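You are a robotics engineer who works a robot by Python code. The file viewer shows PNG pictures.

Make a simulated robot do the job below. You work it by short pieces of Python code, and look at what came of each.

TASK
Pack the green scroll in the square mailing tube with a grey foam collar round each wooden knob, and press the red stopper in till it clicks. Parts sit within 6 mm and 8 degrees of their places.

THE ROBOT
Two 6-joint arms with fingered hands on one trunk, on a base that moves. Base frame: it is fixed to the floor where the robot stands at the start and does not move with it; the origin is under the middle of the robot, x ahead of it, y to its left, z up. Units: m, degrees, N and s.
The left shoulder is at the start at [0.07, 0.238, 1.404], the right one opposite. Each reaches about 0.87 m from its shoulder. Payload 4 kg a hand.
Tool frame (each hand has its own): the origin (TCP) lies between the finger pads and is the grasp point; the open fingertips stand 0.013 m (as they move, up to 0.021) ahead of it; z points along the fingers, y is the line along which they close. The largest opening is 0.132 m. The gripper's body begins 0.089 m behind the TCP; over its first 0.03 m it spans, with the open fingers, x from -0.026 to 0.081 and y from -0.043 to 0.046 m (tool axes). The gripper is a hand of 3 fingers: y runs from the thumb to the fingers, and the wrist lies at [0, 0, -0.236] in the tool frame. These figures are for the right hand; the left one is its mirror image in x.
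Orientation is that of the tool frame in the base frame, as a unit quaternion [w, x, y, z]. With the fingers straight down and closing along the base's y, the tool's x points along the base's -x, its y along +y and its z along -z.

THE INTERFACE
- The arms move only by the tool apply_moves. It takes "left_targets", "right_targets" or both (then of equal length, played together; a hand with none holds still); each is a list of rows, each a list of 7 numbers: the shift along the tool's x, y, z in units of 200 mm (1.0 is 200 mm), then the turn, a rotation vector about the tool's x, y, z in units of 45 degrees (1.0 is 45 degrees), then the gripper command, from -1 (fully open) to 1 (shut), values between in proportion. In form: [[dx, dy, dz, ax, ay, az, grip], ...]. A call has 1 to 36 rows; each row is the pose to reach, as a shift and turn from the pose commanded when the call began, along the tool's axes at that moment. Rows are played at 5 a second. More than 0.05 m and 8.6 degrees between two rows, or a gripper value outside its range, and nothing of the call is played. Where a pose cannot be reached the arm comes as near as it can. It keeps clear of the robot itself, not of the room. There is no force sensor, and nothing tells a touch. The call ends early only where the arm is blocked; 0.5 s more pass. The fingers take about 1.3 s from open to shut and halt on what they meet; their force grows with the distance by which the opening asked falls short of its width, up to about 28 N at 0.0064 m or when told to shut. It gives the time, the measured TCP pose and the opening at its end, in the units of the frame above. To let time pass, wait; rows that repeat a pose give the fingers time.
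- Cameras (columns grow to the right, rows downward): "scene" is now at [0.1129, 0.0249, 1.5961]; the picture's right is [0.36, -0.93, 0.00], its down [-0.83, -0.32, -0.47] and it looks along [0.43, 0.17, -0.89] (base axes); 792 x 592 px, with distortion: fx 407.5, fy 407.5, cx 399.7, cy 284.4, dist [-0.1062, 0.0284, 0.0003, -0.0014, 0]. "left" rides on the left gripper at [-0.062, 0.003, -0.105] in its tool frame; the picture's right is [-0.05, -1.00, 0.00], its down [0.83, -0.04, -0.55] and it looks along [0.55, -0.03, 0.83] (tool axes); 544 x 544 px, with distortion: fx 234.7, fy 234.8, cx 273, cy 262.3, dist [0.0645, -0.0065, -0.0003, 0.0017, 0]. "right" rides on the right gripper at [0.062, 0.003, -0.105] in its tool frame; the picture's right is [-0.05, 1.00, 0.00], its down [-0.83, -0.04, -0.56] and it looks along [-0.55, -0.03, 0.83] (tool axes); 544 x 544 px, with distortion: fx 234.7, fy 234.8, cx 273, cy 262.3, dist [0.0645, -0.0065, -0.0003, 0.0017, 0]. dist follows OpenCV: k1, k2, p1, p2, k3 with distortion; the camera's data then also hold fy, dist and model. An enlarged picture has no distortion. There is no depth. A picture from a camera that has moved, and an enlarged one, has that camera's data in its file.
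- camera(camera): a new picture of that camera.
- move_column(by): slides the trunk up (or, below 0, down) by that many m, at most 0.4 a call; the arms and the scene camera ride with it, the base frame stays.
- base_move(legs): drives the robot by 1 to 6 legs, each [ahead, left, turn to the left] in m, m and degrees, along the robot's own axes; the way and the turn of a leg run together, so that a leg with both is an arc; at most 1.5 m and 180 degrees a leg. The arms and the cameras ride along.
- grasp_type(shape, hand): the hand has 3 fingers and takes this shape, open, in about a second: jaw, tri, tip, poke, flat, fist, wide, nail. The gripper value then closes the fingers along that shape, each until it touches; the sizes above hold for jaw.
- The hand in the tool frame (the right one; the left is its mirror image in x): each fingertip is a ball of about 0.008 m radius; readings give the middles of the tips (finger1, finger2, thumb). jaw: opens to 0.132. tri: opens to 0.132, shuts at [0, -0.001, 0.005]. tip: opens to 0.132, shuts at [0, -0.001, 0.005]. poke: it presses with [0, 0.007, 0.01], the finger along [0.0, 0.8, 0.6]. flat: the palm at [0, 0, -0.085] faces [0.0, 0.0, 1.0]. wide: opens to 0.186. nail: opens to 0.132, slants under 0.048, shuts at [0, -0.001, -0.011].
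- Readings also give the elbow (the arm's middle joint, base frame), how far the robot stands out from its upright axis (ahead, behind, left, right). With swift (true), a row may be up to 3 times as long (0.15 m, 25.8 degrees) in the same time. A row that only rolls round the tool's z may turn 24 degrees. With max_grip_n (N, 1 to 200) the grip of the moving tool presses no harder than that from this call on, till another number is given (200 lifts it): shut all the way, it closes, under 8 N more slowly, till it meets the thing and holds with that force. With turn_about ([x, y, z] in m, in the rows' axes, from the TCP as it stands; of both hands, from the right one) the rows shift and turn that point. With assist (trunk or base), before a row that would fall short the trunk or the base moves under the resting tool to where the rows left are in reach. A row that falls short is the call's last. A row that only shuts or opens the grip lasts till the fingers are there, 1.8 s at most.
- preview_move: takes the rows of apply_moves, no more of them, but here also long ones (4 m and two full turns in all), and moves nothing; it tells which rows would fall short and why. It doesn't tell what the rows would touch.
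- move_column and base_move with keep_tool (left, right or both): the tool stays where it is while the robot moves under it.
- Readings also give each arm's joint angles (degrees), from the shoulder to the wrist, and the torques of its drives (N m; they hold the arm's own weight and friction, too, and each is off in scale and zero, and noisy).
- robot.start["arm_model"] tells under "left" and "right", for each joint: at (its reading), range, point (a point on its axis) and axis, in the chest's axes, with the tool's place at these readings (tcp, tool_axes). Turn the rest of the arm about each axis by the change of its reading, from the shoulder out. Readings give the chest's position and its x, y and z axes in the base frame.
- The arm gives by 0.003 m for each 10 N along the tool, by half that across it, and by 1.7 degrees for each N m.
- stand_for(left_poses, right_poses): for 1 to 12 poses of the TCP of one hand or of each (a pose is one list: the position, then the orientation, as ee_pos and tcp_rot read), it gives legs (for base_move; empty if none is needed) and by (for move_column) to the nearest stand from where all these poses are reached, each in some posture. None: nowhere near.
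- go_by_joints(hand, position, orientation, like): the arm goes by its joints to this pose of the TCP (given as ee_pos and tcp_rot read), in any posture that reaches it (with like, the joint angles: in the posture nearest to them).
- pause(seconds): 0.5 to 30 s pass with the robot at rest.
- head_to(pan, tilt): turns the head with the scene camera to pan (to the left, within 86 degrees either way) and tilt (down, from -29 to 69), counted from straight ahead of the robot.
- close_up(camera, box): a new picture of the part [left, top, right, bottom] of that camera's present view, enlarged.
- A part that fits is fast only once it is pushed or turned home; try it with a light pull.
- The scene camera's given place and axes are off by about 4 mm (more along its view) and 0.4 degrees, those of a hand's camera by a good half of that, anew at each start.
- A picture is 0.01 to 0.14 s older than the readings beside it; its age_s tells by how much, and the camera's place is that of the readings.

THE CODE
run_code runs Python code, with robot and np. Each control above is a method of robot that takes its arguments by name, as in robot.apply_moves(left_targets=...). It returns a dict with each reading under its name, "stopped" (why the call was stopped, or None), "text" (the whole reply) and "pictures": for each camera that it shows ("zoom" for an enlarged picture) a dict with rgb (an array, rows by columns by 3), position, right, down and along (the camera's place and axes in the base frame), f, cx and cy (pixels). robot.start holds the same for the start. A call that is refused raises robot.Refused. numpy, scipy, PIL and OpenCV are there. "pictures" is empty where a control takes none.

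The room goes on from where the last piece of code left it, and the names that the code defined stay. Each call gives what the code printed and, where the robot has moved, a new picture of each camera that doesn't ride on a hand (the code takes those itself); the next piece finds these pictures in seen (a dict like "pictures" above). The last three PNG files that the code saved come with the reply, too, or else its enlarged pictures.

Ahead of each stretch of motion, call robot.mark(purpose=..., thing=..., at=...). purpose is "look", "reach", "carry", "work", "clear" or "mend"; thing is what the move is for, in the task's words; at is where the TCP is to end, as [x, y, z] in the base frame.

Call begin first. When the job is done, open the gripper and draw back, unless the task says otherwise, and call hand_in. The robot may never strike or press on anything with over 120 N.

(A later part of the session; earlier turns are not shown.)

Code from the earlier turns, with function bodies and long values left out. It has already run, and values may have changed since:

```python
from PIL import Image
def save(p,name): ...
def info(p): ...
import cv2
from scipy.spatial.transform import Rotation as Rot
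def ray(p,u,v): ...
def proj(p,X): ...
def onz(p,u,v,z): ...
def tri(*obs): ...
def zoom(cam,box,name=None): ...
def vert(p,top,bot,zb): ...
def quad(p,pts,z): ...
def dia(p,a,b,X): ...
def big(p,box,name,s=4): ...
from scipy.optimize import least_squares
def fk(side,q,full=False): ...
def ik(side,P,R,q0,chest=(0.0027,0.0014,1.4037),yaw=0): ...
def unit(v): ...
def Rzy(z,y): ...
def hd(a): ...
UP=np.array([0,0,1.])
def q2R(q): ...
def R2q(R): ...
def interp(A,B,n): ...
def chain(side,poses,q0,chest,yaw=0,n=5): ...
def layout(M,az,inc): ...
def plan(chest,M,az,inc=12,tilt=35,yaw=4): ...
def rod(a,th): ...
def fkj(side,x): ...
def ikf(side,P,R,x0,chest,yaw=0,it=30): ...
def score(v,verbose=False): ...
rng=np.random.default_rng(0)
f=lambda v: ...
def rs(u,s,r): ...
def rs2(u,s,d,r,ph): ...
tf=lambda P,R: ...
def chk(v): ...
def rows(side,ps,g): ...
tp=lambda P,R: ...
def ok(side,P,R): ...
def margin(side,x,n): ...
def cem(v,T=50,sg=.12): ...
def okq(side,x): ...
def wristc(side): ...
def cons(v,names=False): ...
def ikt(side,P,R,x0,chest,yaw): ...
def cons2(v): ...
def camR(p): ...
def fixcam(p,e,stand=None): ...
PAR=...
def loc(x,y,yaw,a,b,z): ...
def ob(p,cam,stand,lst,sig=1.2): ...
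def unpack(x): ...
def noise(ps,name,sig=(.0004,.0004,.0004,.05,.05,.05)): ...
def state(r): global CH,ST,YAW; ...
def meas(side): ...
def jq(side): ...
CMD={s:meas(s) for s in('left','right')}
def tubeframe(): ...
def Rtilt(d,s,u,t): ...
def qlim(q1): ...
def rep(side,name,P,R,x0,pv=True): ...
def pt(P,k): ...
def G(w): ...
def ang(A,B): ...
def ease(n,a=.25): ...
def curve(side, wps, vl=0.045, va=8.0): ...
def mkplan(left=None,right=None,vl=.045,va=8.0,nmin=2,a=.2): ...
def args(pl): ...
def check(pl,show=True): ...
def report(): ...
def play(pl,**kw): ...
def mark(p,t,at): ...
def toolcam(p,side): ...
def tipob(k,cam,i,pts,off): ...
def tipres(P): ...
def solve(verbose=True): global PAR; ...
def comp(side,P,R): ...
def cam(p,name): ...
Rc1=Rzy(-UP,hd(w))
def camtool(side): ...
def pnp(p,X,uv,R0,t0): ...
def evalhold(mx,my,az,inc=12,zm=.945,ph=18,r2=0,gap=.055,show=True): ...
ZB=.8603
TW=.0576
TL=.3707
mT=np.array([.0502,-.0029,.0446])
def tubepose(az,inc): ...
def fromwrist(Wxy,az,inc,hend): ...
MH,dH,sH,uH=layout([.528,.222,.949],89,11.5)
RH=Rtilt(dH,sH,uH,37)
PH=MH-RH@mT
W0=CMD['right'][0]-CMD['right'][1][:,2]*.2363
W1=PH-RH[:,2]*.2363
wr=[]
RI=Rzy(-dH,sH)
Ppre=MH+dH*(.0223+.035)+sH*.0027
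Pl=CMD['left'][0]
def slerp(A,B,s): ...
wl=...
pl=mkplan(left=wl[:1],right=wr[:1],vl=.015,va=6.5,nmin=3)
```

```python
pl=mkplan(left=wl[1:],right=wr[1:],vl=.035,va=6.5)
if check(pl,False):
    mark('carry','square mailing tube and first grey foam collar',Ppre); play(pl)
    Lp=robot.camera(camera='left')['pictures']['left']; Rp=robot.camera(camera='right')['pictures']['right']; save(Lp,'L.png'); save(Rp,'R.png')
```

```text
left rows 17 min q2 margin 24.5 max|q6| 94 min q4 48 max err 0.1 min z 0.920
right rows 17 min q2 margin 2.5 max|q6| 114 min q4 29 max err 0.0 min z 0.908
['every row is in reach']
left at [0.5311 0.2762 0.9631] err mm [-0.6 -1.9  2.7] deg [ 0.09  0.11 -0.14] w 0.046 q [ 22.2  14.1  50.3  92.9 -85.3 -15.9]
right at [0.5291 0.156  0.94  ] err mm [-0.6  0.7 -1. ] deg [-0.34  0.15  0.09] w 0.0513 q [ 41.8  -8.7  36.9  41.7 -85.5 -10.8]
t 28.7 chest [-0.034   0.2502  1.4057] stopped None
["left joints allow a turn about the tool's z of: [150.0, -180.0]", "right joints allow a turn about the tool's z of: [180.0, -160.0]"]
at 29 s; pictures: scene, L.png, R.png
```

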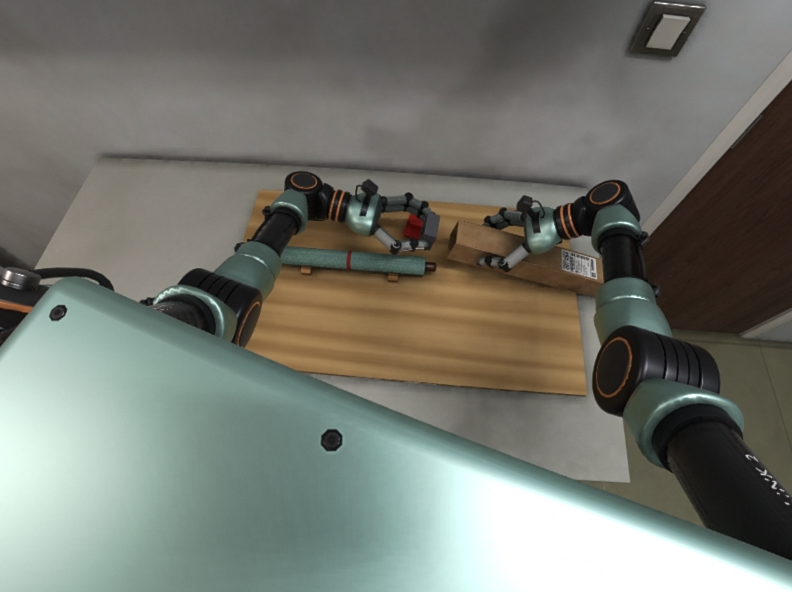

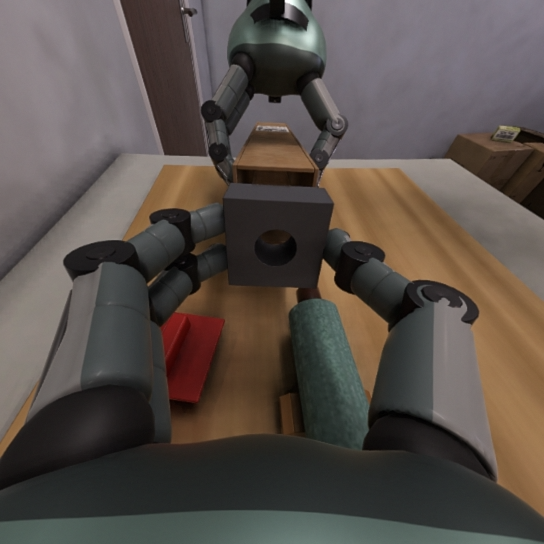

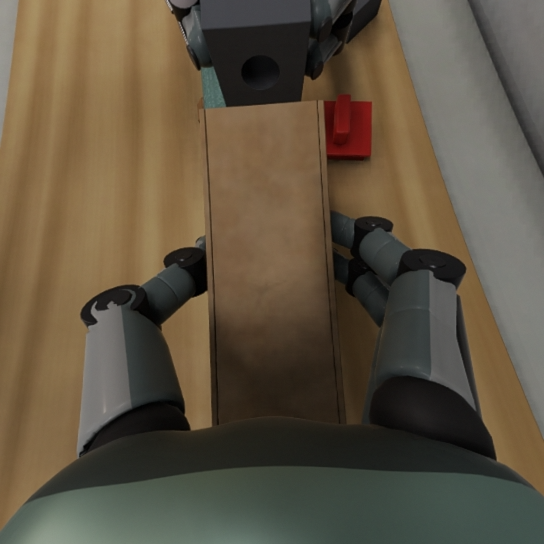

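```python
V={}
V['L']=zoom('left',[188,112,372,296],'VL'); V['R']=zoom('right',[180,0,345,165],'VR'); V['S']=zoom('scene',[385,190,517,289],'VS'); V['S2']=zoom('scene',[500,215,632,314])
```

```text
at 29 s; pictures: VL.png, VR.png, VS.png
```

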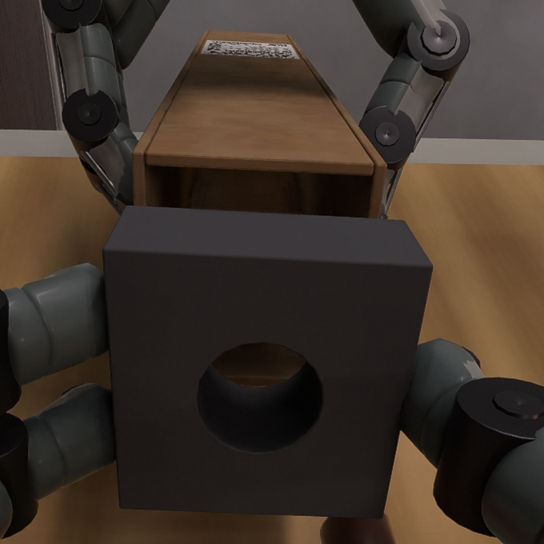

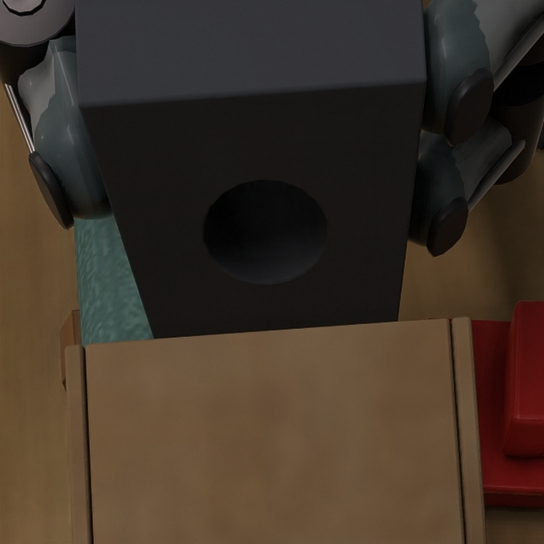

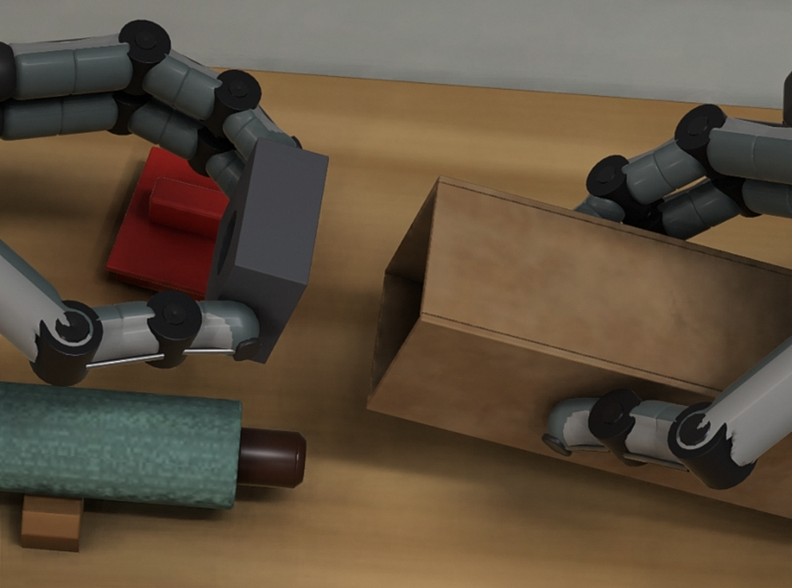

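```python
from scipy.ndimage import gaussian_filter, map_coordinates
CN={'L':'eL','R':'eR','S':'eS'}
def pj(c,X):
    X=np.atleast_2d(X)-c['position']; z=X@c['along']; return np.stack([c['f']*(X@c['right'])/z+c['cx'],c['f']*(X@c['down'])/z+c['cy']],1)
def rayz(c,uv): return unit((uv[0]-c['cx'])/c['f']*c['right']+(uv[1]-c['cy'])/c['f']*c['down']+c['along'])
DIM={'TW':.0577,'TL':.3707,'CS':.0496,'CT':.023,'RH':.0105,'RB':.0176,'RK':.0088,'LS':.3504,'LK':.022,'SF':.0577,'SP':.0505,'HP':.009,'HF':.003}
DSD={'TW':.0002,'TL':.001,'CS':.0003,'CT':.0003,'RH':.0004,'RB':.0004,'RK':.0003,'LS':.002,'LK':.002,'SF':.0003,'SP':.0007,'HP':.001,'HF':.0007}
def fres(c,T,D,f):
    kind=f[0]; P,R=T; g=f[3](D); uv=np.array(f[4],float)
    if kind=='pt': return list(pj(c,P+R@np.array(g))[0]-uv)
    if kind=='ln':
        a,b=pj(c,[P+R@np.array(g[0]),P+R@np.array(g[1])]); n=unit([a[1]-b[1],b[0]-a[0]]); return [n@(a-uv)]
    r=R.T@rayz(c,uv); o=R.T@(c['position']-P)
    if kind=='ci':   # circle at y=g[0], radius g[1], about the Y axis
        t=np.linspace(0,2*np.pi,721); q=pj(c,P+np.stack([g[1]*np.cos(t),g[0]+0*t,g[1]*np.sin(t)],1)@R.T)
        i=np.argmin(((q[:-1]-uv)**2).sum(1)); a,b=q[i],q[i+1]; n=unit([a[1]-b[1],b[0]-a[0]]); return [n@(a-uv)]
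    if kind=='cy':   # outline of a cylinder about the Y axis, radius g
        n=unit(np.cross(r,[0,1,0])); t=-(o[0]*r[0]+o[2]*r[2])/(r[0]**2+r[2]**2); return [(abs(o@n)-g)*c['f']/(t*(R@r@c['along']))]
def fit(V,T0,F,cs=(.0012,.12),tsd=None,show=True,sig=1.0):
    objs=list(T0); cams=sorted({f[1][0] for f in F}); dk=list(DIM); tsd=tsd or {}
    def un(x):
        T={o:(T0[o][0]+T0[o][1]@x[6*i:6*i+3],T0[o][1]@cv2.Rodrigues(np.radians(x[6*i+3:6*i+6]))[0]) for i,o in enumerate(objs)}; j=6*len(objs)
        E={k:x[j+6*i:j+6*i+6] for i,k in enumerate(cams)}; j+=6*len(cams)
        D={k:DIM[k]+x[j+i] for i,k in enumerate(dk)}
        C={k:fixcam(V[k],PAR[CN[k[0]]]+E[k[0]]) for k in V if k[0] in E}
        return T,E,D,C
    sd=np.r_[np.concatenate([tsd.get(o,[.02]*3+[5]*3) for o in objs]),np.tile([cs[0]]*3+[cs[1]]*3,len(cams)),[DSD[k] for k in dk]]
    def res(x):
        T,E,D,C=un(x); r=[]
        for f in F: r+=[e/(f[5] if len(f)>5 else sig) for e in fres(C[f[1]],T[f[2]],D,f)]
        return np.r_[r,x/sd]
    s=least_squares(res,np.zeros(len(sd)),x_scale=sd,loss='soft_l1',f_scale=1.5,max_nfev=40)
    T,E,D,C=un(s.x); cov=np.linalg.inv(s.jac.T@s.jac)
    if show:
        rr=[np.round(fres(C[f[1]],T[f[2]],D,f),1) for f in F]
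        print('rms %.2f'%np.concatenate(rr).std(),'bad',[(f[1],f[2],f[4],list(map(float,r))) for f,r in zip(F,rr) if np.abs(r).max()>2.2])
        print({k:round(float(D[k])*1000,2) for k in dk if abs(D[k]-DIM[k])>1e-6},{k:np.round(E[k]*[1000,1000,1000,1,1,1],2) for k in E})
        smp=[un(x)[0] for x in rng.multivariate_normal(s.x,cov,60,method='cholesky')]
        def rel(T,o): P,R=T['t']; return np.r_[R.T@(T[o][0]-P)*1000,np.degrees(cv2.Rodrigues(R.T@T[o][1])[0].ravel())]
        if 't' in T:
            d=T['t'][1][:,1]; print('tube',T['t'][0],'az %.2f inc %.2f roll %.2f'%(np.degrees(np.arctan2(d[1],d[0])),np.degrees(np.arcsin(d[2])),np.degrees(np.arcsin(T['t'][1][2,0]))))
            for o in objs:
                if o!='t': print(o,'in tube frame (side,out,up mm; deg)',np.round(rel(T,o),2),'+-',np.round(np.std([rel(t,o) for t in smp],0),2))
    return T,D,C
def tp_(sx,sy,sz): return lambda D:(sx*D['TW']/2,-sy*D['TL'],sz*D['TW']/2)
def cp_(sx,sy,sz): return lambda D:(sx*D['CS']/2,sy*D['CT'],sz*D['CS']/2)
def ln_(a,b): return lambda D:(a(D),b(D))
def lab_(sx,i): return lambda D:(sx*.024,-[.2139,.2897][i],D['TW']/2+.0002)
def overlay(V,C,T,D,name,keys):
    ims=[]
    for k in keys:
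        im=np.ascontiguousarray(np.clip(V[k]['rgb']*1.3,0,255)).astype(np.uint8); im=cv2.resize(im,None,fx=2,fy=2,interpolation=cv2.INTER_CUBIC)
        def dr(o,pts,col):
            P,R=T[o]; X=P+np.array(pts)@R.T; X=X[(X-C[k]['position'])@C[k]['along']>.02]
            if len(X):
                for q in pj(C[k],X):
                    if np.abs(q).max()<5000: cv2.circle(im,(int(round(q[0]*2+.5)),int(round(q[1]*2+.5))),1,col,-1)
        def sq(h,y): t=np.linspace(-h,h,25); return [(a,y,b) for a in t for b in(-h,h)]+[(b,y,a) for a in t for b in(-h,h)]
        def ci(r,y): return [(r*np.cos(t),y,r*np.sin(t)) for t in np.linspace(0,6.283,48)]
        for o in T:
            if o=='t': dr(o,sq(D['TW']/2,0)+[(a*D['TW']/2,-y,b*D['TW']/2) for y in np.linspace(0,D['TL'],90) for a in(-1,1) for b in(-1,1)],(255,255,0))
            if o[0]=='c': dr(o,sq(D['CS']/2,0)+sq(D['CS']/2,D['CT'])+ci(D['RH'],0)+ci(D['RH'],D['CT']),(0,255,255))
            if o=='k': dr(o,ci(D['RK']-.0022,0)+ci(D['RK'],.003)+ci(D['RB'],D['LK'])+ci(D['RK'],D['LK'])+ci(D['RB'],D['LS']-D['LK'])+ci(D['RK']-.0022,D['LS'])+ci(D['RK'],D['LS']-.003),(255,0,255))
            if o=='s': dr(o,sq(D['SP']/2,0)+sq(D['SF']/2,D['HP'])+sq(D['SF']/2,D['HP']+D['HF']),(0,255,0))
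        ims.append(im)
    H=max(i.shape[0] for i in ims); Image.fromarray(np.concatenate([np.pad(i,((0,H-i.shape[0]),(0,0),(0,0))) for i in ims],1)).save(name+'.png')
RT=np.stack([sH,dH,uH],1)
F=[('pt','L','t',tp_(1,0,1),(135,153)),('pt','L','t',tp_(-1,0,1),(386,163)),('pt','L','t',tp_(1,1,1),(207,31)),('pt','L','t',tp_(-1,1,1),(289,35)),('pt','L','t',lab_(1,0),(200,53)),('pt','L','t',lab_(-1,0),(300,59)),
 ('pt','L','c',cp_(1,1,1),(104,250)),('pt','L','c',cp_(-1,1,1),(432,265)),('pt','L','c',cp_(1,1,-1),(119,508)),('pt','L','c',cp_(-1,1,-1),(384,518)),('pt','L','c',cp_(1,0,1),(127,206)),('pt','L','c',cp_(-1,0,1),(403,220)),
 ('pt','R','t',tp_(-1,0,1),(65,346)),('pt','R','t',tp_(1,0,1),(471,317)),('ln','R','t',ln_(tp_(-1,0,1),tp_(-1,.1,1)),(71,540)),('ln','R','t',ln_(tp_(1,0,1),tp_(1,.1,1)),(486,540)),
 ('pt','R','c',cp_(-1,0,1),(78,106)),('pt','R','c',cp_(1,0,1),(425,82)),('ln','R','c',ln_(cp_(-1,0,1),cp_(-1,0,-1)),(153,336)),('ln','R','c',ln_(cp_(1,0,1),cp_(1,0,-1)),(398,320)),
 ('pt','S','t',tp_(1,0,1),(440,177)),('pt','S','t',tp_(-1,0,1),(421,320)),('pt','S','t',tp_(-1,0,-1),(367,408)),('ln','S','t',ln_(tp_(1,0,1),tp_(1,.3,1)),(788,270)),('ln','S','t',ln_(tp_(-1,0,-1),tp_(-1,.3,-1)),(788,517)),
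 ('pt','S','c',cp_(1,0,1),(329,156)),('pt','S','c',cp_(-1,0,1),(307,285)),('pt','S','c',cp_(1,1,1),(258,138)),('pt','S','c',cp_(-1,1,1),(233,267)),('pt','S','c',cp_(-1,0,-1),(266,363))]
F+=[('ci','L','c',lambda D:(D['CT'],D['RH']),uv) for uv in[(197,397),(323,400),(260,342),(258,452)]]+[('ci','R','c',lambda D:(0,D['RH']),uv) for uv in[(204,234),(327,229),(265,180),(267,284)]]
T,D,C=fit(V,{'t':(MH,RT),'c':(MH+dH*.035,RT)},F)
overlay(V,C,T,D,'o1',['L','R']); overlay(V,C,T,D,'o2',['S'])
```

```text
rms 0.91 bad [('L', 't', (135, 153), [-3.1, -0.6]), ('L', 'c', (119, 508), [2.3, -0.1]), ('S', 'c', (233, 267), [1.1, -2.3])]
{'TW': 56.46, 'TL': 370.74, 'CS': 49.77, 'CT': 23.71, 'RH': 10.78} {'L': array([ 0.74,  0.28, -2.56,  0.08, -0.11, -0.02]), 'R': array([ 0.46,  0.87,  1.15, -0.03,  0.02,  0.07]), 'S': array([ 0.77, -0.25, -0.17, -0.01,  0.05,  0.08])}
tube [0.5284 0.2181 0.9483] az 89.48 inc 11.41 roll -0.33
c in tube frame (side,out,up mm; deg) [-0.27 36.98  1.82  0.3  -0.33 -0.59] +- [0.18 0.22 0.23 0.21 0.24 0.2 ]
at 29 s; pictures: o2.png
```

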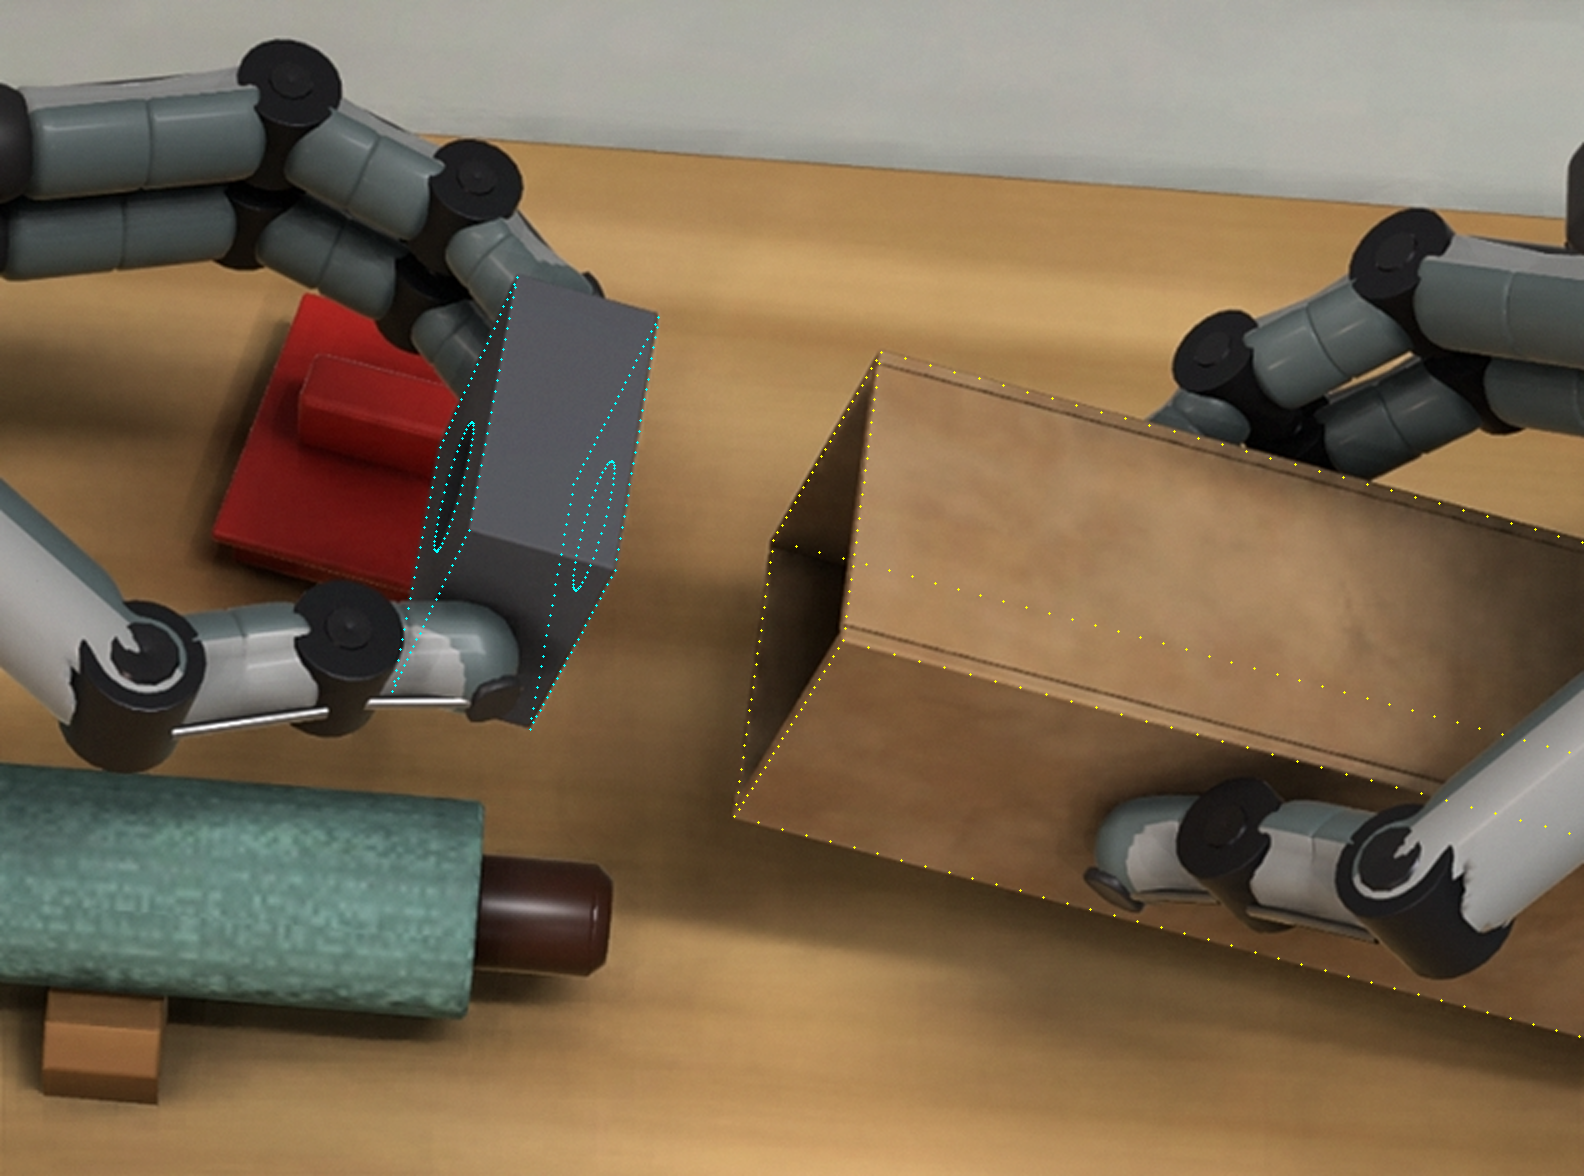

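View /workdir/runs/start0/o1.png

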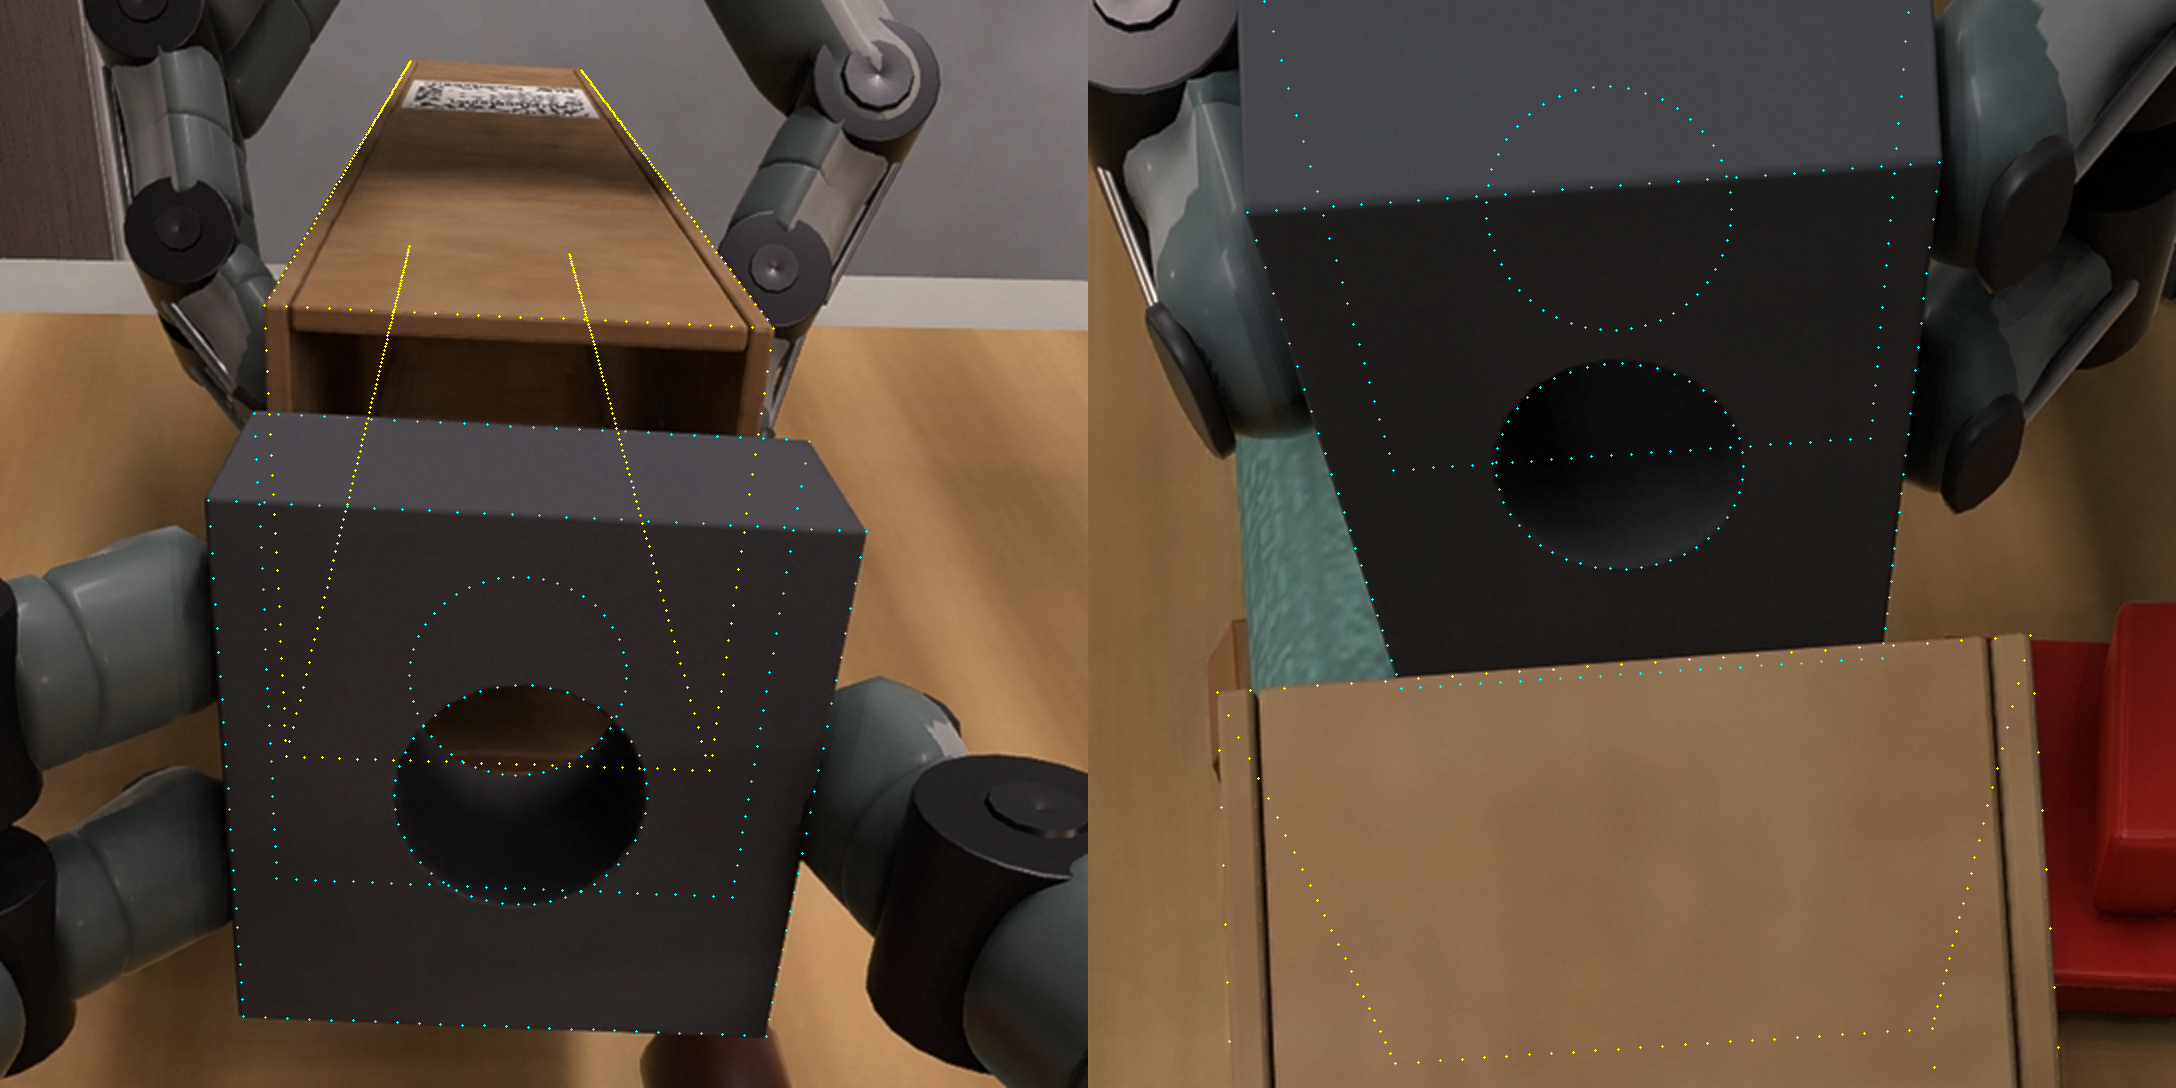

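```python
def moveobj(side,Tnow,Tgoal):
    dR=Tgoal[1]@Tnow[1].T; P,R=CMD[side]; return Tgoal[0]+dR@(P-Tnow[0]),dR@R
def intube(T,x,y,z,rv=(0,0,0)): P,R=T['t']; return P+R@np.array([x,y,z]),R@cv2.Rodrigues(np.radians(np.array(rv,float)))[0]
P_,R_=moveobj('left',T['c'],intube(T,0,.003,0))
pl=mkplan(left=[(P_,R_,1.)],vl=.010,nmin=4)
mark('carry','first grey foam collar',P_); play(pl)
V={}
V['L']=zoom('left',[200,140,360,300],'VL'); V['R']=zoom('right',[185,10,340,165],'VR'); V['S']=zoom('scene',[385,190,517,289],'VS')
V['L2']=zoom('left',[226,105,318,197])
```

```text
left at [0.5303 0.2441 0.954 ] err mm [-1.1 -1.1  2.2] deg [-0.07 -0.03 -0.2 ] w 0.046 q [ 23.   10.5  48.2  90.9 -82.9 -17.3]
right at [0.5288 0.156  0.9398] err mm [-0.9  0.7 -1.2] deg [-0.34  0.15  0.09] w 0.0513 q [ 41.8  -8.7  36.8  41.7 -85.6 -10.8]
t 30.0 chest [-0.0341  0.25    1.4057] stopped None
["left joints allow a turn about the tool's z of: [150.0, -190.0]"]
at 30 s; pictures: scene, VL.png, VR.png, VS.png
```

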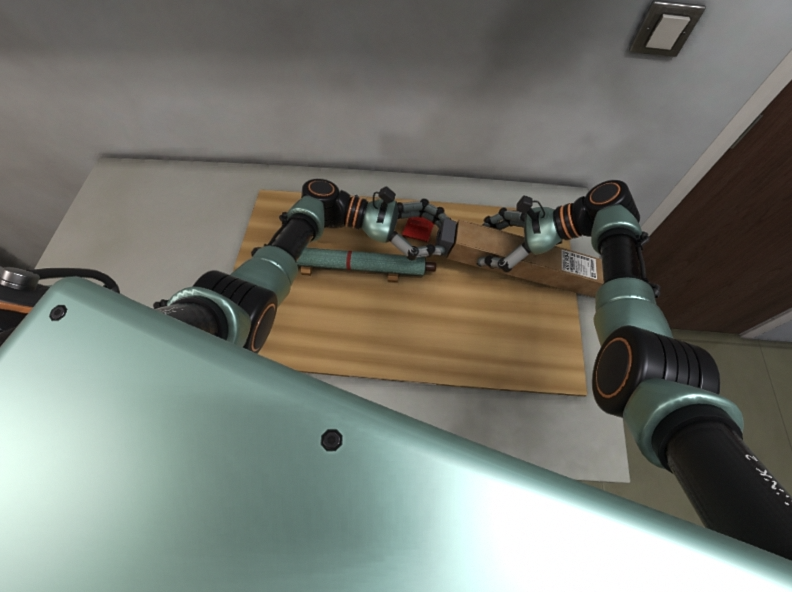

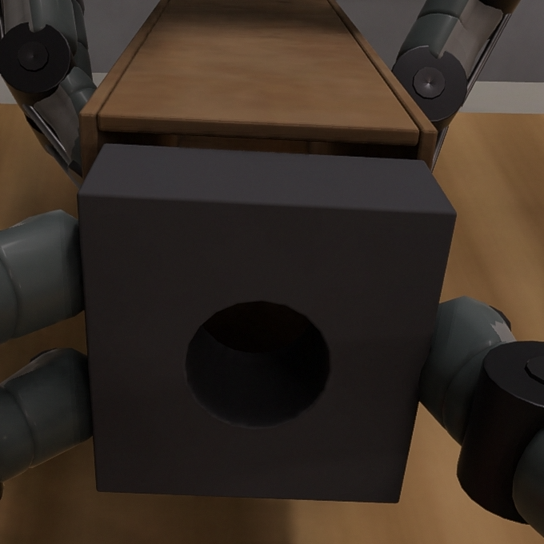

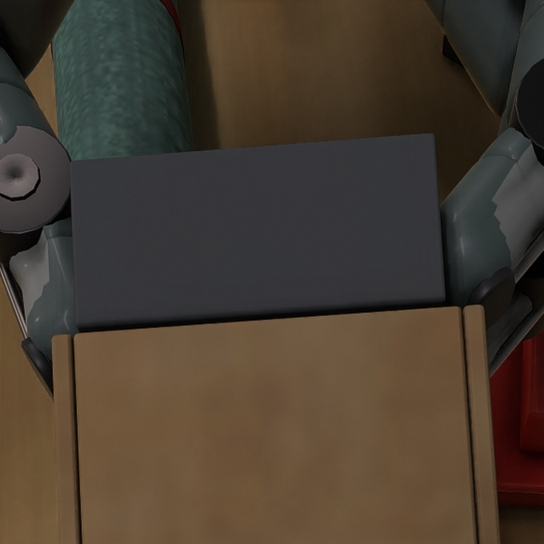

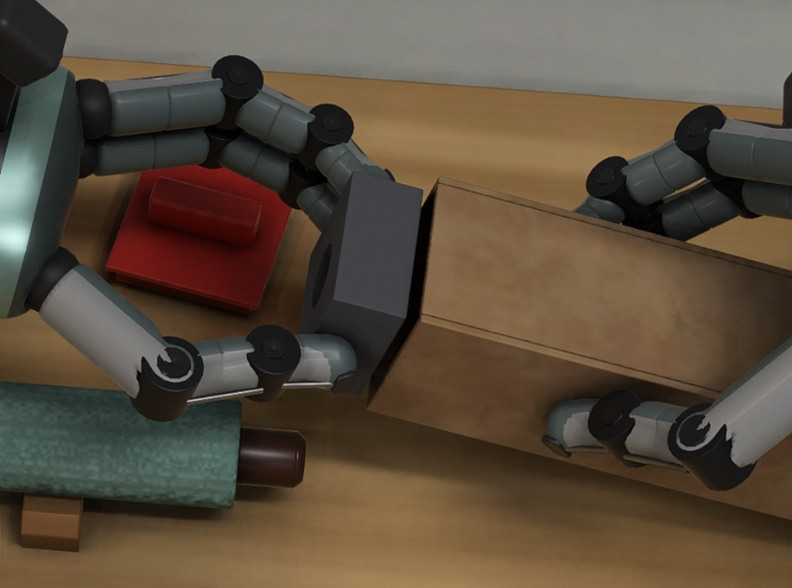

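```python
DIM.update(WT=.003,TW=.0572,CS=.05,CT=.0236,RH=.0107);DSD.update(WT=.0003,TW=.0005,CS=.0004,CT=.0005)
def ti_(sx,sy,sz): return lambda D:(sx*(D['TW']/2-D['WT']),-sy*D['TL'],sz*(D['TW']/2-D['WT']))
def snap(p,q,n,w=4,tang=4):
    if '_g' not in p: p['_g']=np.stack([gaussian_filter(np.asarray(p['rgb'][...,i],float),.8) for i in range(3)])
    H,W=p['_g'].shape[1:]
    if not(w+2<q[0]<W-w-2 and w+2<q[1]<H-w-2): return None
    s=np.arange(-w-1,w+1.01,.25); t=np.array([-n[1],n[0]]); pts=q+s[:,None,None]*n+np.arange(-tang,tang+1)[None,:,None]*t
    pr=np.stack([map_coordinates(g,[pts[...,1],pts[...,0]],order=1).mean(1) for g in p['_g']])
    g=np.linalg.norm(pr[:,8:]-pr[:,:-8],axis=0); ss=s[4:-4]; i=np.argmax(g)
    if i in(0,len(g)-1) or g[i]<3: return None
    a=i;b=i
    while a>0 and g[a-1]>.7*g[i]: a-=1
    while b<len(g)-1 and g[b+1]>.7*g[i]: b+=1
    wt=g[a:b+1]-.7*g[i]; return q+n*(ss[a:b+1]@wt/wt.sum())
def edges(V,C,T,D,E,w=4,sig=1.0):
    F=[]
    for e in E:
        k,o,kind=e[:3]; P,R=T[o]; c=C[k]
        if kind=='ln':
            a,b,r0,r1,n=e[3:]; A,B=P+R@np.array(a(D)),P+R@np.array(b(D))
            for s in np.linspace(r0,r1,n):
                q,q2=pj(c,[A+(B-A)*s,A+(B-A)*(s+1e-3)]); uv=snap(V[k],q,unit([q[1]-q2[1],q2[0]-q[0]]),w)
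                if uv is not None: F.append(('ln',k,o,ln_(a,lambda D,a=a,b=b,s=max(s,.02):np.array(a(D))+(np.array(b(D))-np.array(a(D)))*s),tuple(np.round(uv,1)),sig))
        if kind=='ci':
            g,t0,t1,n=e[3:]; y,r=g(D)
            for t in np.radians(np.linspace(t0,t1,n)):
                q,q2=pj(c,[P+R@np.array([r*np.cos(x),y,r*np.sin(x)]) for x in(t,t+1e-3)]); uv=snap(V[k],q,unit([q[1]-q2[1],q2[0]-q[0]]),w,2)
                if uv is not None: F.append(('ci',k,o,g,tuple(np.round(uv,1)),sig))
        if kind=='cy':
            g,y0,y1,n,sides=e[3:]; r=g(D); oc=R.T@(c['position']-P); a0=np.arctan2(oc[2],oc[0]); da=np.arccos(r/np.hypot(oc[0],oc[2]))
            for sd in sides:
                for y in np.linspace(y0,y1,n):
                    q,q2=pj(c,[P+R@np.array([r*np.cos(a0+sd*da),yy,r*np.sin(a0+sd*da)]) for yy in(y,y+1e-4)]); uv=snap(V[k],q,unit([q[1]-q2[1],q2[0]-q[0]]),w)
                    if uv is not None: F.append(('cy',k,o,g,tuple(np.round(uv,1)),sig))
    return F
F0=[('pt','L','t',tp_(1,0,1),(81,113),2),('pt','L','t',tp_(-1,0,1),(437,129),2),('pt','L','c',cp_(1,1,1),(78,194),2),('pt','L','c',cp_(-1,1,1),(457,213),2),('pt','L','c',cp_(1,1,-1),(96,491),2),('pt','L','c',cp_(-1,1,-1),(400,503),2),('pt','L','c',cp_(1,0,1),(104,144),2),('pt','L','c',cp_(-1,0,1),(423,159),2),
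 ('pt','R','t',tp_(-1,0,1),(52,336),2),('pt','R','t',tp_(1,0,1),(484,305),2),('pt','R','c',cp_(-1,1,1),(71,161),2),('pt','R','c',cp_(1,1,1),(435,133),2),('pt','R','c',cp_(-1,0,1),(77,328),2),('pt','R','c',cp_(1,0,1),(445,301),2),
 ('pt','S','t',tp_(1,0,1),(440,178),2),('pt','S','t',tp_(-1,0,1),(421,320),2),('pt','S','t',tp_(-1,0,-1),(367,409),2),('pt','S','c',cp_(1,0,1),(422,188),2),('pt','S','c',cp_(-1,0,1),(406,317),2),('pt','S','c',cp_(1,1,1),(353,172),2),('pt','S','c',cp_(-1,1,1),(334,301),2),('pt','S','c',cp_(-1,0,-1),(359,395),2)]
TS={'t':[.001]*3+[.15,.4,.15]}
T1,D,C=fit(V,{'t':T['t'],'c':intube(T,0,.003,0)},F0,tsd=TS)
ET_R=[('R','t','ln',tp_(-1,0,1),tp_(1,0,1),.1,.9,5),('R','t','ln',tp_(-1,0,1),tp_(-1,1,1),.025,.06,3),('R','t','ln',tp_(1,0,1),tp_(1,1,1),.03,.06,3)]
ET_S=[('S','t','ln',tp_(1,0,1),tp_(1,1,1),.02,.13,4),('S','t','ln',tp_(-1,0,-1),tp_(-1,1,-1),.01,.36,6),('S','t','ln',tp_(1,0,1),tp_(-1,0,1),.1,.9,4),('S','t','ln',tp_(-1,0,1),tp_(-1,0,-1),.1,.9,4)]
ET_L=[('L','t','ln',ti_(1,0,1),ti_(-1,0,1),.1,.9,5),('L','t','ln',tp_(1,0,1),tp_(1,1,1),.02,.25,4),('L','t','ln',tp_(-1,0,1),tp_(-1,1,1),.02,.25,4),('L','t','ln',tp_(1,0,1),tp_(1,0,-1),.04,.14,2),('L','t','ln',tp_(-1,0,1),tp_(-1,0,-1),.04,.11,2),('L2','t','ln',tp_(1,0,1),tp_(1,1,1),.4,.95,4),('L2','t','ln',tp_(-1,0,1),tp_(-1,1,1),.4,.95,4),('L2','t','ln',tp_(1,1,1),tp_(-1,1,1),.2,.8,3)]
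EC_L=[('L','c','ln',cp_(1,0,1),cp_(-1,0,1),.1,.9,5),('L','c','ln',cp_(1,1,1),cp_(-1,1,1),.1,.9,5),('L','c','ln',cp_(1,1,-1),cp_(-1,1,-1),.1,.9,5),('L','c','ln',cp_(1,1,1),cp_(1,1,-1),.8,.97,3),('L','c','ln',cp_(-1,1,1),cp_(-1,1,-1),.03,.2,2),('L','c','ln',cp_(-1,1,1),cp_(-1,1,-1),.7,.95,3),('L','c','ln',cp_(1,0,1),cp_(1,1,1),.2,.8,3),('L','c','ln',cp_(-1,0,1),cp_(-1,1,1),.2,.8,3)]
EC_R=[('R','c','ln',cp_(1,1,1),cp_(-1,1,1),.1,.9,5),('R','c','ln',cp_(1,0,1),cp_(-1,0,1),.1,.9,5),('R','c','ln',cp_(1,0,1),cp_(1,1,1),.1,.9,4),('R','c','ln',cp_(-1,0,1),cp_(-1,1,1),.1,.9,4)]
EC_S=[('S','c','ln',cp_(1,0,1),cp_(1,1,1),.1,.4,2),('S','c','ln',cp_(1,0,1),cp_(-1,0,1),.1,.9,4),('S','c','ln',cp_(1,1,1),cp_(-1,1,1),.1,.9,4),('S','c','ln',cp_(-1,0,1),cp_(-1,1,1),.2,.8,3),('S','c','ln',cp_(-1,0,1),cp_(-1,0,-1),.2,.9,3)]
F=edges(V,C,T1,D,ET_R+ET_S+ET_L+EC_L+EC_R+EC_S); print(len(F))
T1,D,C=fit(V,T1,F,tsd={'t':[.002]*3+[.4]*3})
overlay(V,C,T1,D,'o1',['L','R'])
```

```text
rms 0.86 bad [('S', 'c', (422, 188), [1.6, 2.3])]
{'TW': 56.41, 'CS': 49.89, 'CT': 23.81} {'L': array([-0.6 ,  0.28, -2.3 , -0.  , -0.02, -0.01]), 'R': array([ 0.28,  0.81,  0.92, -0.03,  0.01,  0.01]), 'S': array([ 0.54,  0.03, -0.13, -0.  ,  0.08,  0.03])}
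tube [0.5278 0.218  0.9483] az 89.50 inc 11.40 roll -0.33
c in tube frame (side,out,up mm; deg) [-0.78  3.74 -0.44 -0.15 -0.32 -0.02] +- [0.23 0.27 0.3  0.38 0.31 0.29]
108
rms 0.74 bad [('L2', 't', (np.float64(364.0), np.float64(130.1)), [4.6]), ('L', 'c', (np.float64(432.0), np.float64(167.3)), [2.7])]
{'TW': 56.77, 'TL': 371.15, 'CS': 49.99, 'CT': 23.9, 'WT': 2.17} {'L': array([ 0.07,  0.17, -2.55,  0.03, -0.11, -0.05]), 'R': array([-0.1 ,  0.82,  0.47, -0.07,  0.02,  0.08]), 'S': array([ 0.87, -0.04,  0.32, -0.02,  0.05,  0.08])}
tube [0.5275 0.2185 0.9483] az 89.47 inc 11.41 roll -0.29
c in tube frame (side,out,up mm; deg) [-0.85  3.22  0.12 -0.6  -0.41 -0.28] +- [0.1  0.13 0.15 0.15 0.19 0.16]
at 30 s; pictures: none, as the robot has not moved
```

```python
DIM.update(TW=.0569,WT=.0023,CS=.05,CT=.024);DSD.update(TW=.0002,WT=.0002,CS=.0002,CT=.0002)
T=T1; Tc1=T
gs=[moveobj('left',T['c'],intube(T,0,y,0)) for y in(.0022,0,-.003,-.0065,-.0092,-.0102)]
pl={'left':[(p,r,1.) for p,r in gs]}
mark('carry','first grey foam collar',gs[-1][0]); play(pl)
V={}
V['L']=zoom('left',[200,140,360,300],'VL'); V['R']=zoom('right',[185,10,340,165],'VR'); V['S']=zoom('scene',[385,190,517,289],'VS')
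```

```text
left at [0.5296 0.2304 0.9507] err mm [-2.4 -1.7  1.5] deg [-0.11 -0.31 -0.09] w 0.046 q [ 22.8   9.2  48.9  89.5 -81.3 -16.5]
right at [0.5288 0.1555 0.9397] err mm [-0.9  0.2 -1.3] deg [-0.26  0.22  0.12] w 0.0513 q [ 41.8  -8.7  36.9  41.7 -85.6 -10.8]
t 31.4 chest [-0.034   0.2501  1.4057] stopped None
["left joints allow a turn about the tool's z of: [150.0, -180.0]"]
at 31 s; pictures: scene, VL.png, VR.png, VS.png
```

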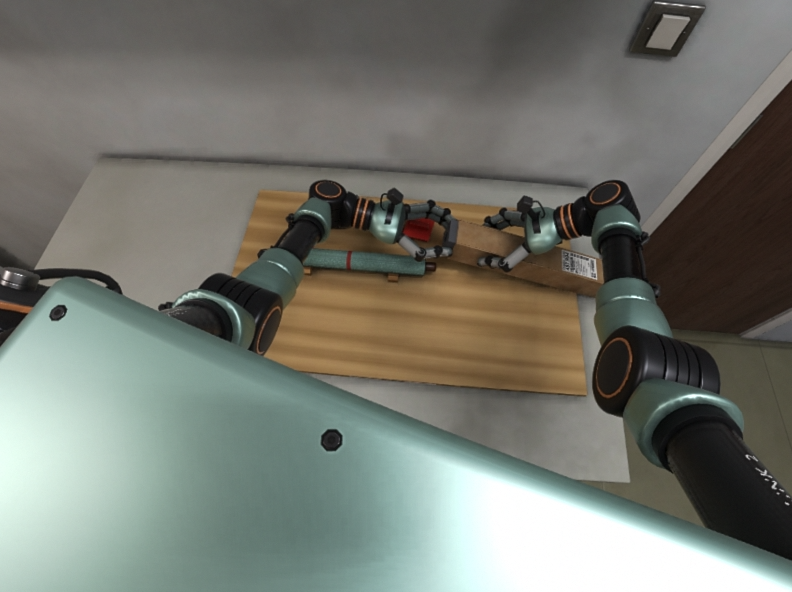

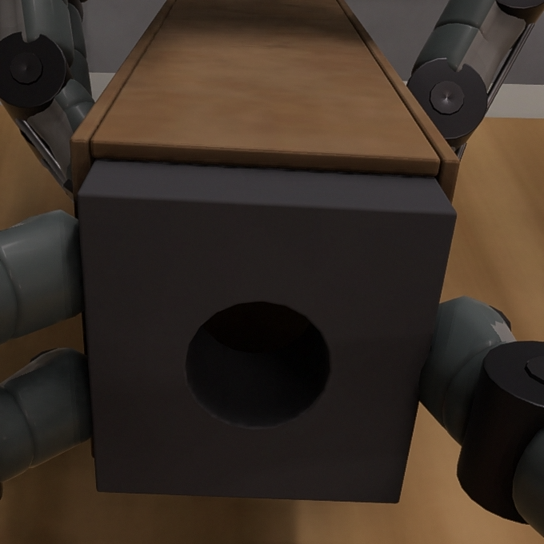

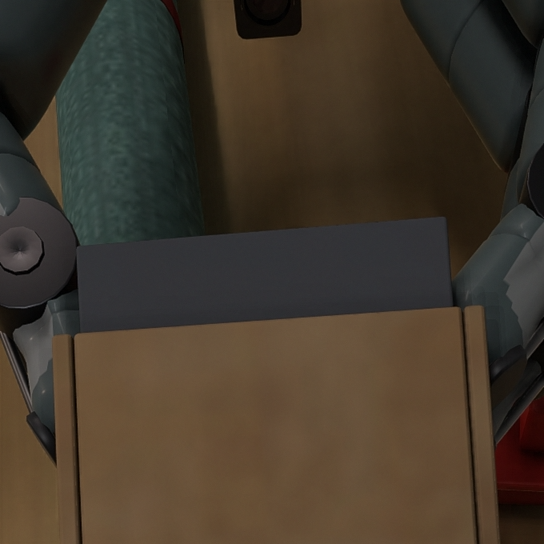

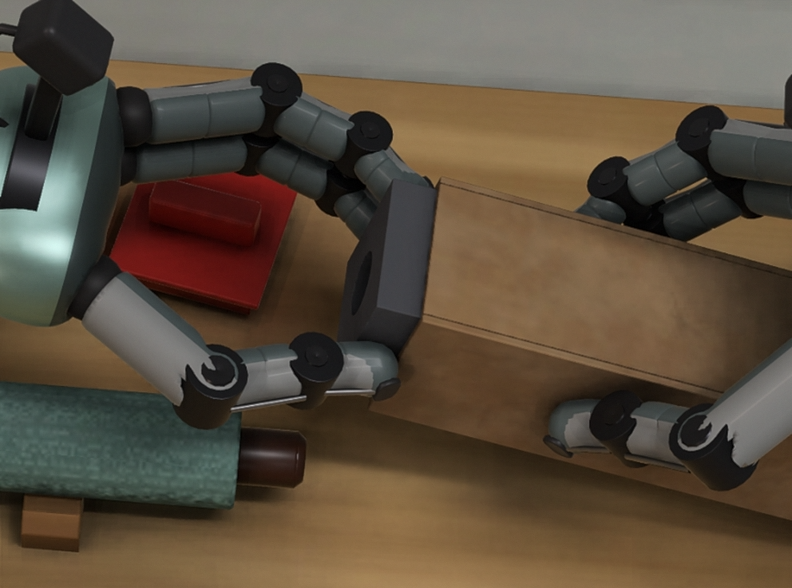

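```python
x,y,w,Ls,hs=PAR['sc']; dS=hd(w+90); sS=hd(w); CSc=np.array([x,y,ZB+.0234])
PHI=19; OFF=.054
RS=rs2(UP,sS,dS,0,PHI); Pgs=CSc+dS*OFF-UP*.001-RS[:,2]*.005+sS*.002
P0,R0_=CMD['left']; dT=T['t'][1][:,1]
pl={'left':[(P0,R0_,G(.07))]}
mark('clear','first grey foam collar',P0+dT*.04); play(pl)
Ppre=Pgs-RS[:,2]*.05
pl=mkplan(left=[(P0+dT*.035,R0_,G(.07)),(P0*.45+Ppre*.55+UP*.022,slerp(R0_,RS,.6),G(.08)),(Ppre,RS,G(.08))],vl=.04,va=7.5,a=.25)
if check(pl,False):
    mark('reach','green scroll',Pgs); play(pl)
    Lp=robot.camera(camera='left')['pictures']['left']; save(Lp,'L.png'); V={'R':zoom('right',[185,10,340,165],'VR'),'S':zoom('scene',[385,190,517,289],'VS')}
```

```text
left at [0.5308 0.23   0.9513] err mm [-1.2 -2.1  2.1] deg [-0.22 -0.3  -0.2 ] w 0.0687 q [ 22.9   9.1  48.7  89.4 -81.3 -16.6]
right at [0.5289 0.156  0.9398] err mm [-0.8  0.7 -1.2] deg [-0.34  0.15  0.09] w 0.0513 q [ 41.8  -8.7  36.8  41.7 -85.6 -10.8]
t 32.6 chest [-0.034   0.2499  1.4057] stopped None
["left joints allow a turn about the tool's z of: [150.0, -180.0]"]
left rows 12 min q2 margin 20.7 max|q6| 91 min q4 47 max err 0.1 min z 0.935
['every row is in reach']
left at [0.4785 0.489  0.9357] err mm [-3.3 -1.1  1. ] deg [-0.24  0.14 -0.25] w 0.0784 q [  3.5  33.5  95.6  51.8 -91.6  20.6]
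right at [0.5288 0.1564 0.9398] err mm [-0.9  1.1 -1.2] deg [-0.26  0.22  0.12] w 0.0513 q [ 42.   -8.7  36.6  41.7 -85.5 -10.9]
t 35.5 chest [-0.0344  0.2508  1.4045] stopped None
["left joints allow a turn about the tool's z of: [190.0, -150.0]"]
at 35 s; pictures: scene, L.png, VR.png, VS.png
```

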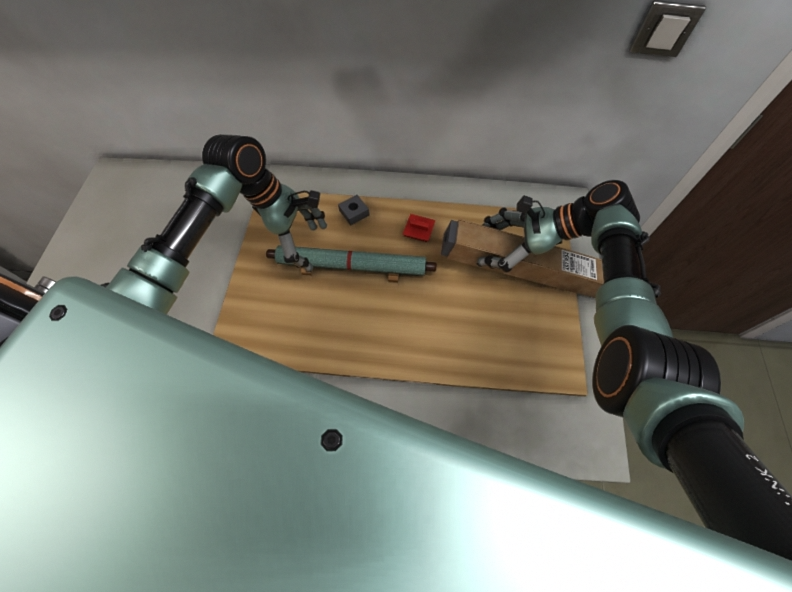

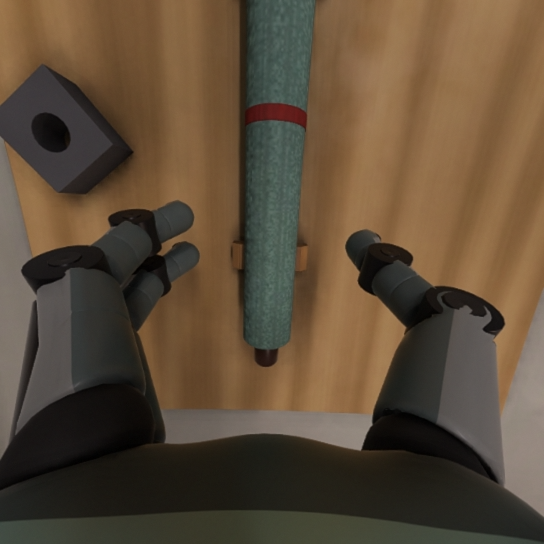

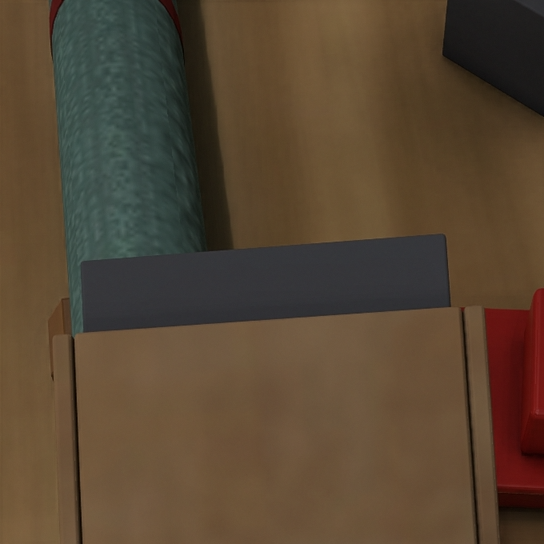

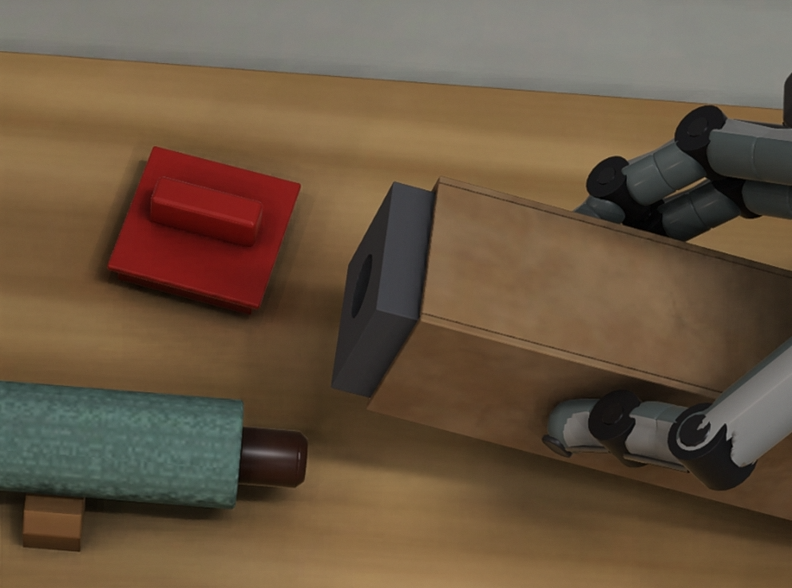

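```python
V['L']=zoom('left',[220,290,312,382],'VL'); V['L2']=zoom('left',[190,20,370,200],'VL2'); V['S2']=zoom('scene',[240,205,372,304],'VS2')
```

```text
at 35 s; pictures: VL.png, VL2.png, VS2.png
```

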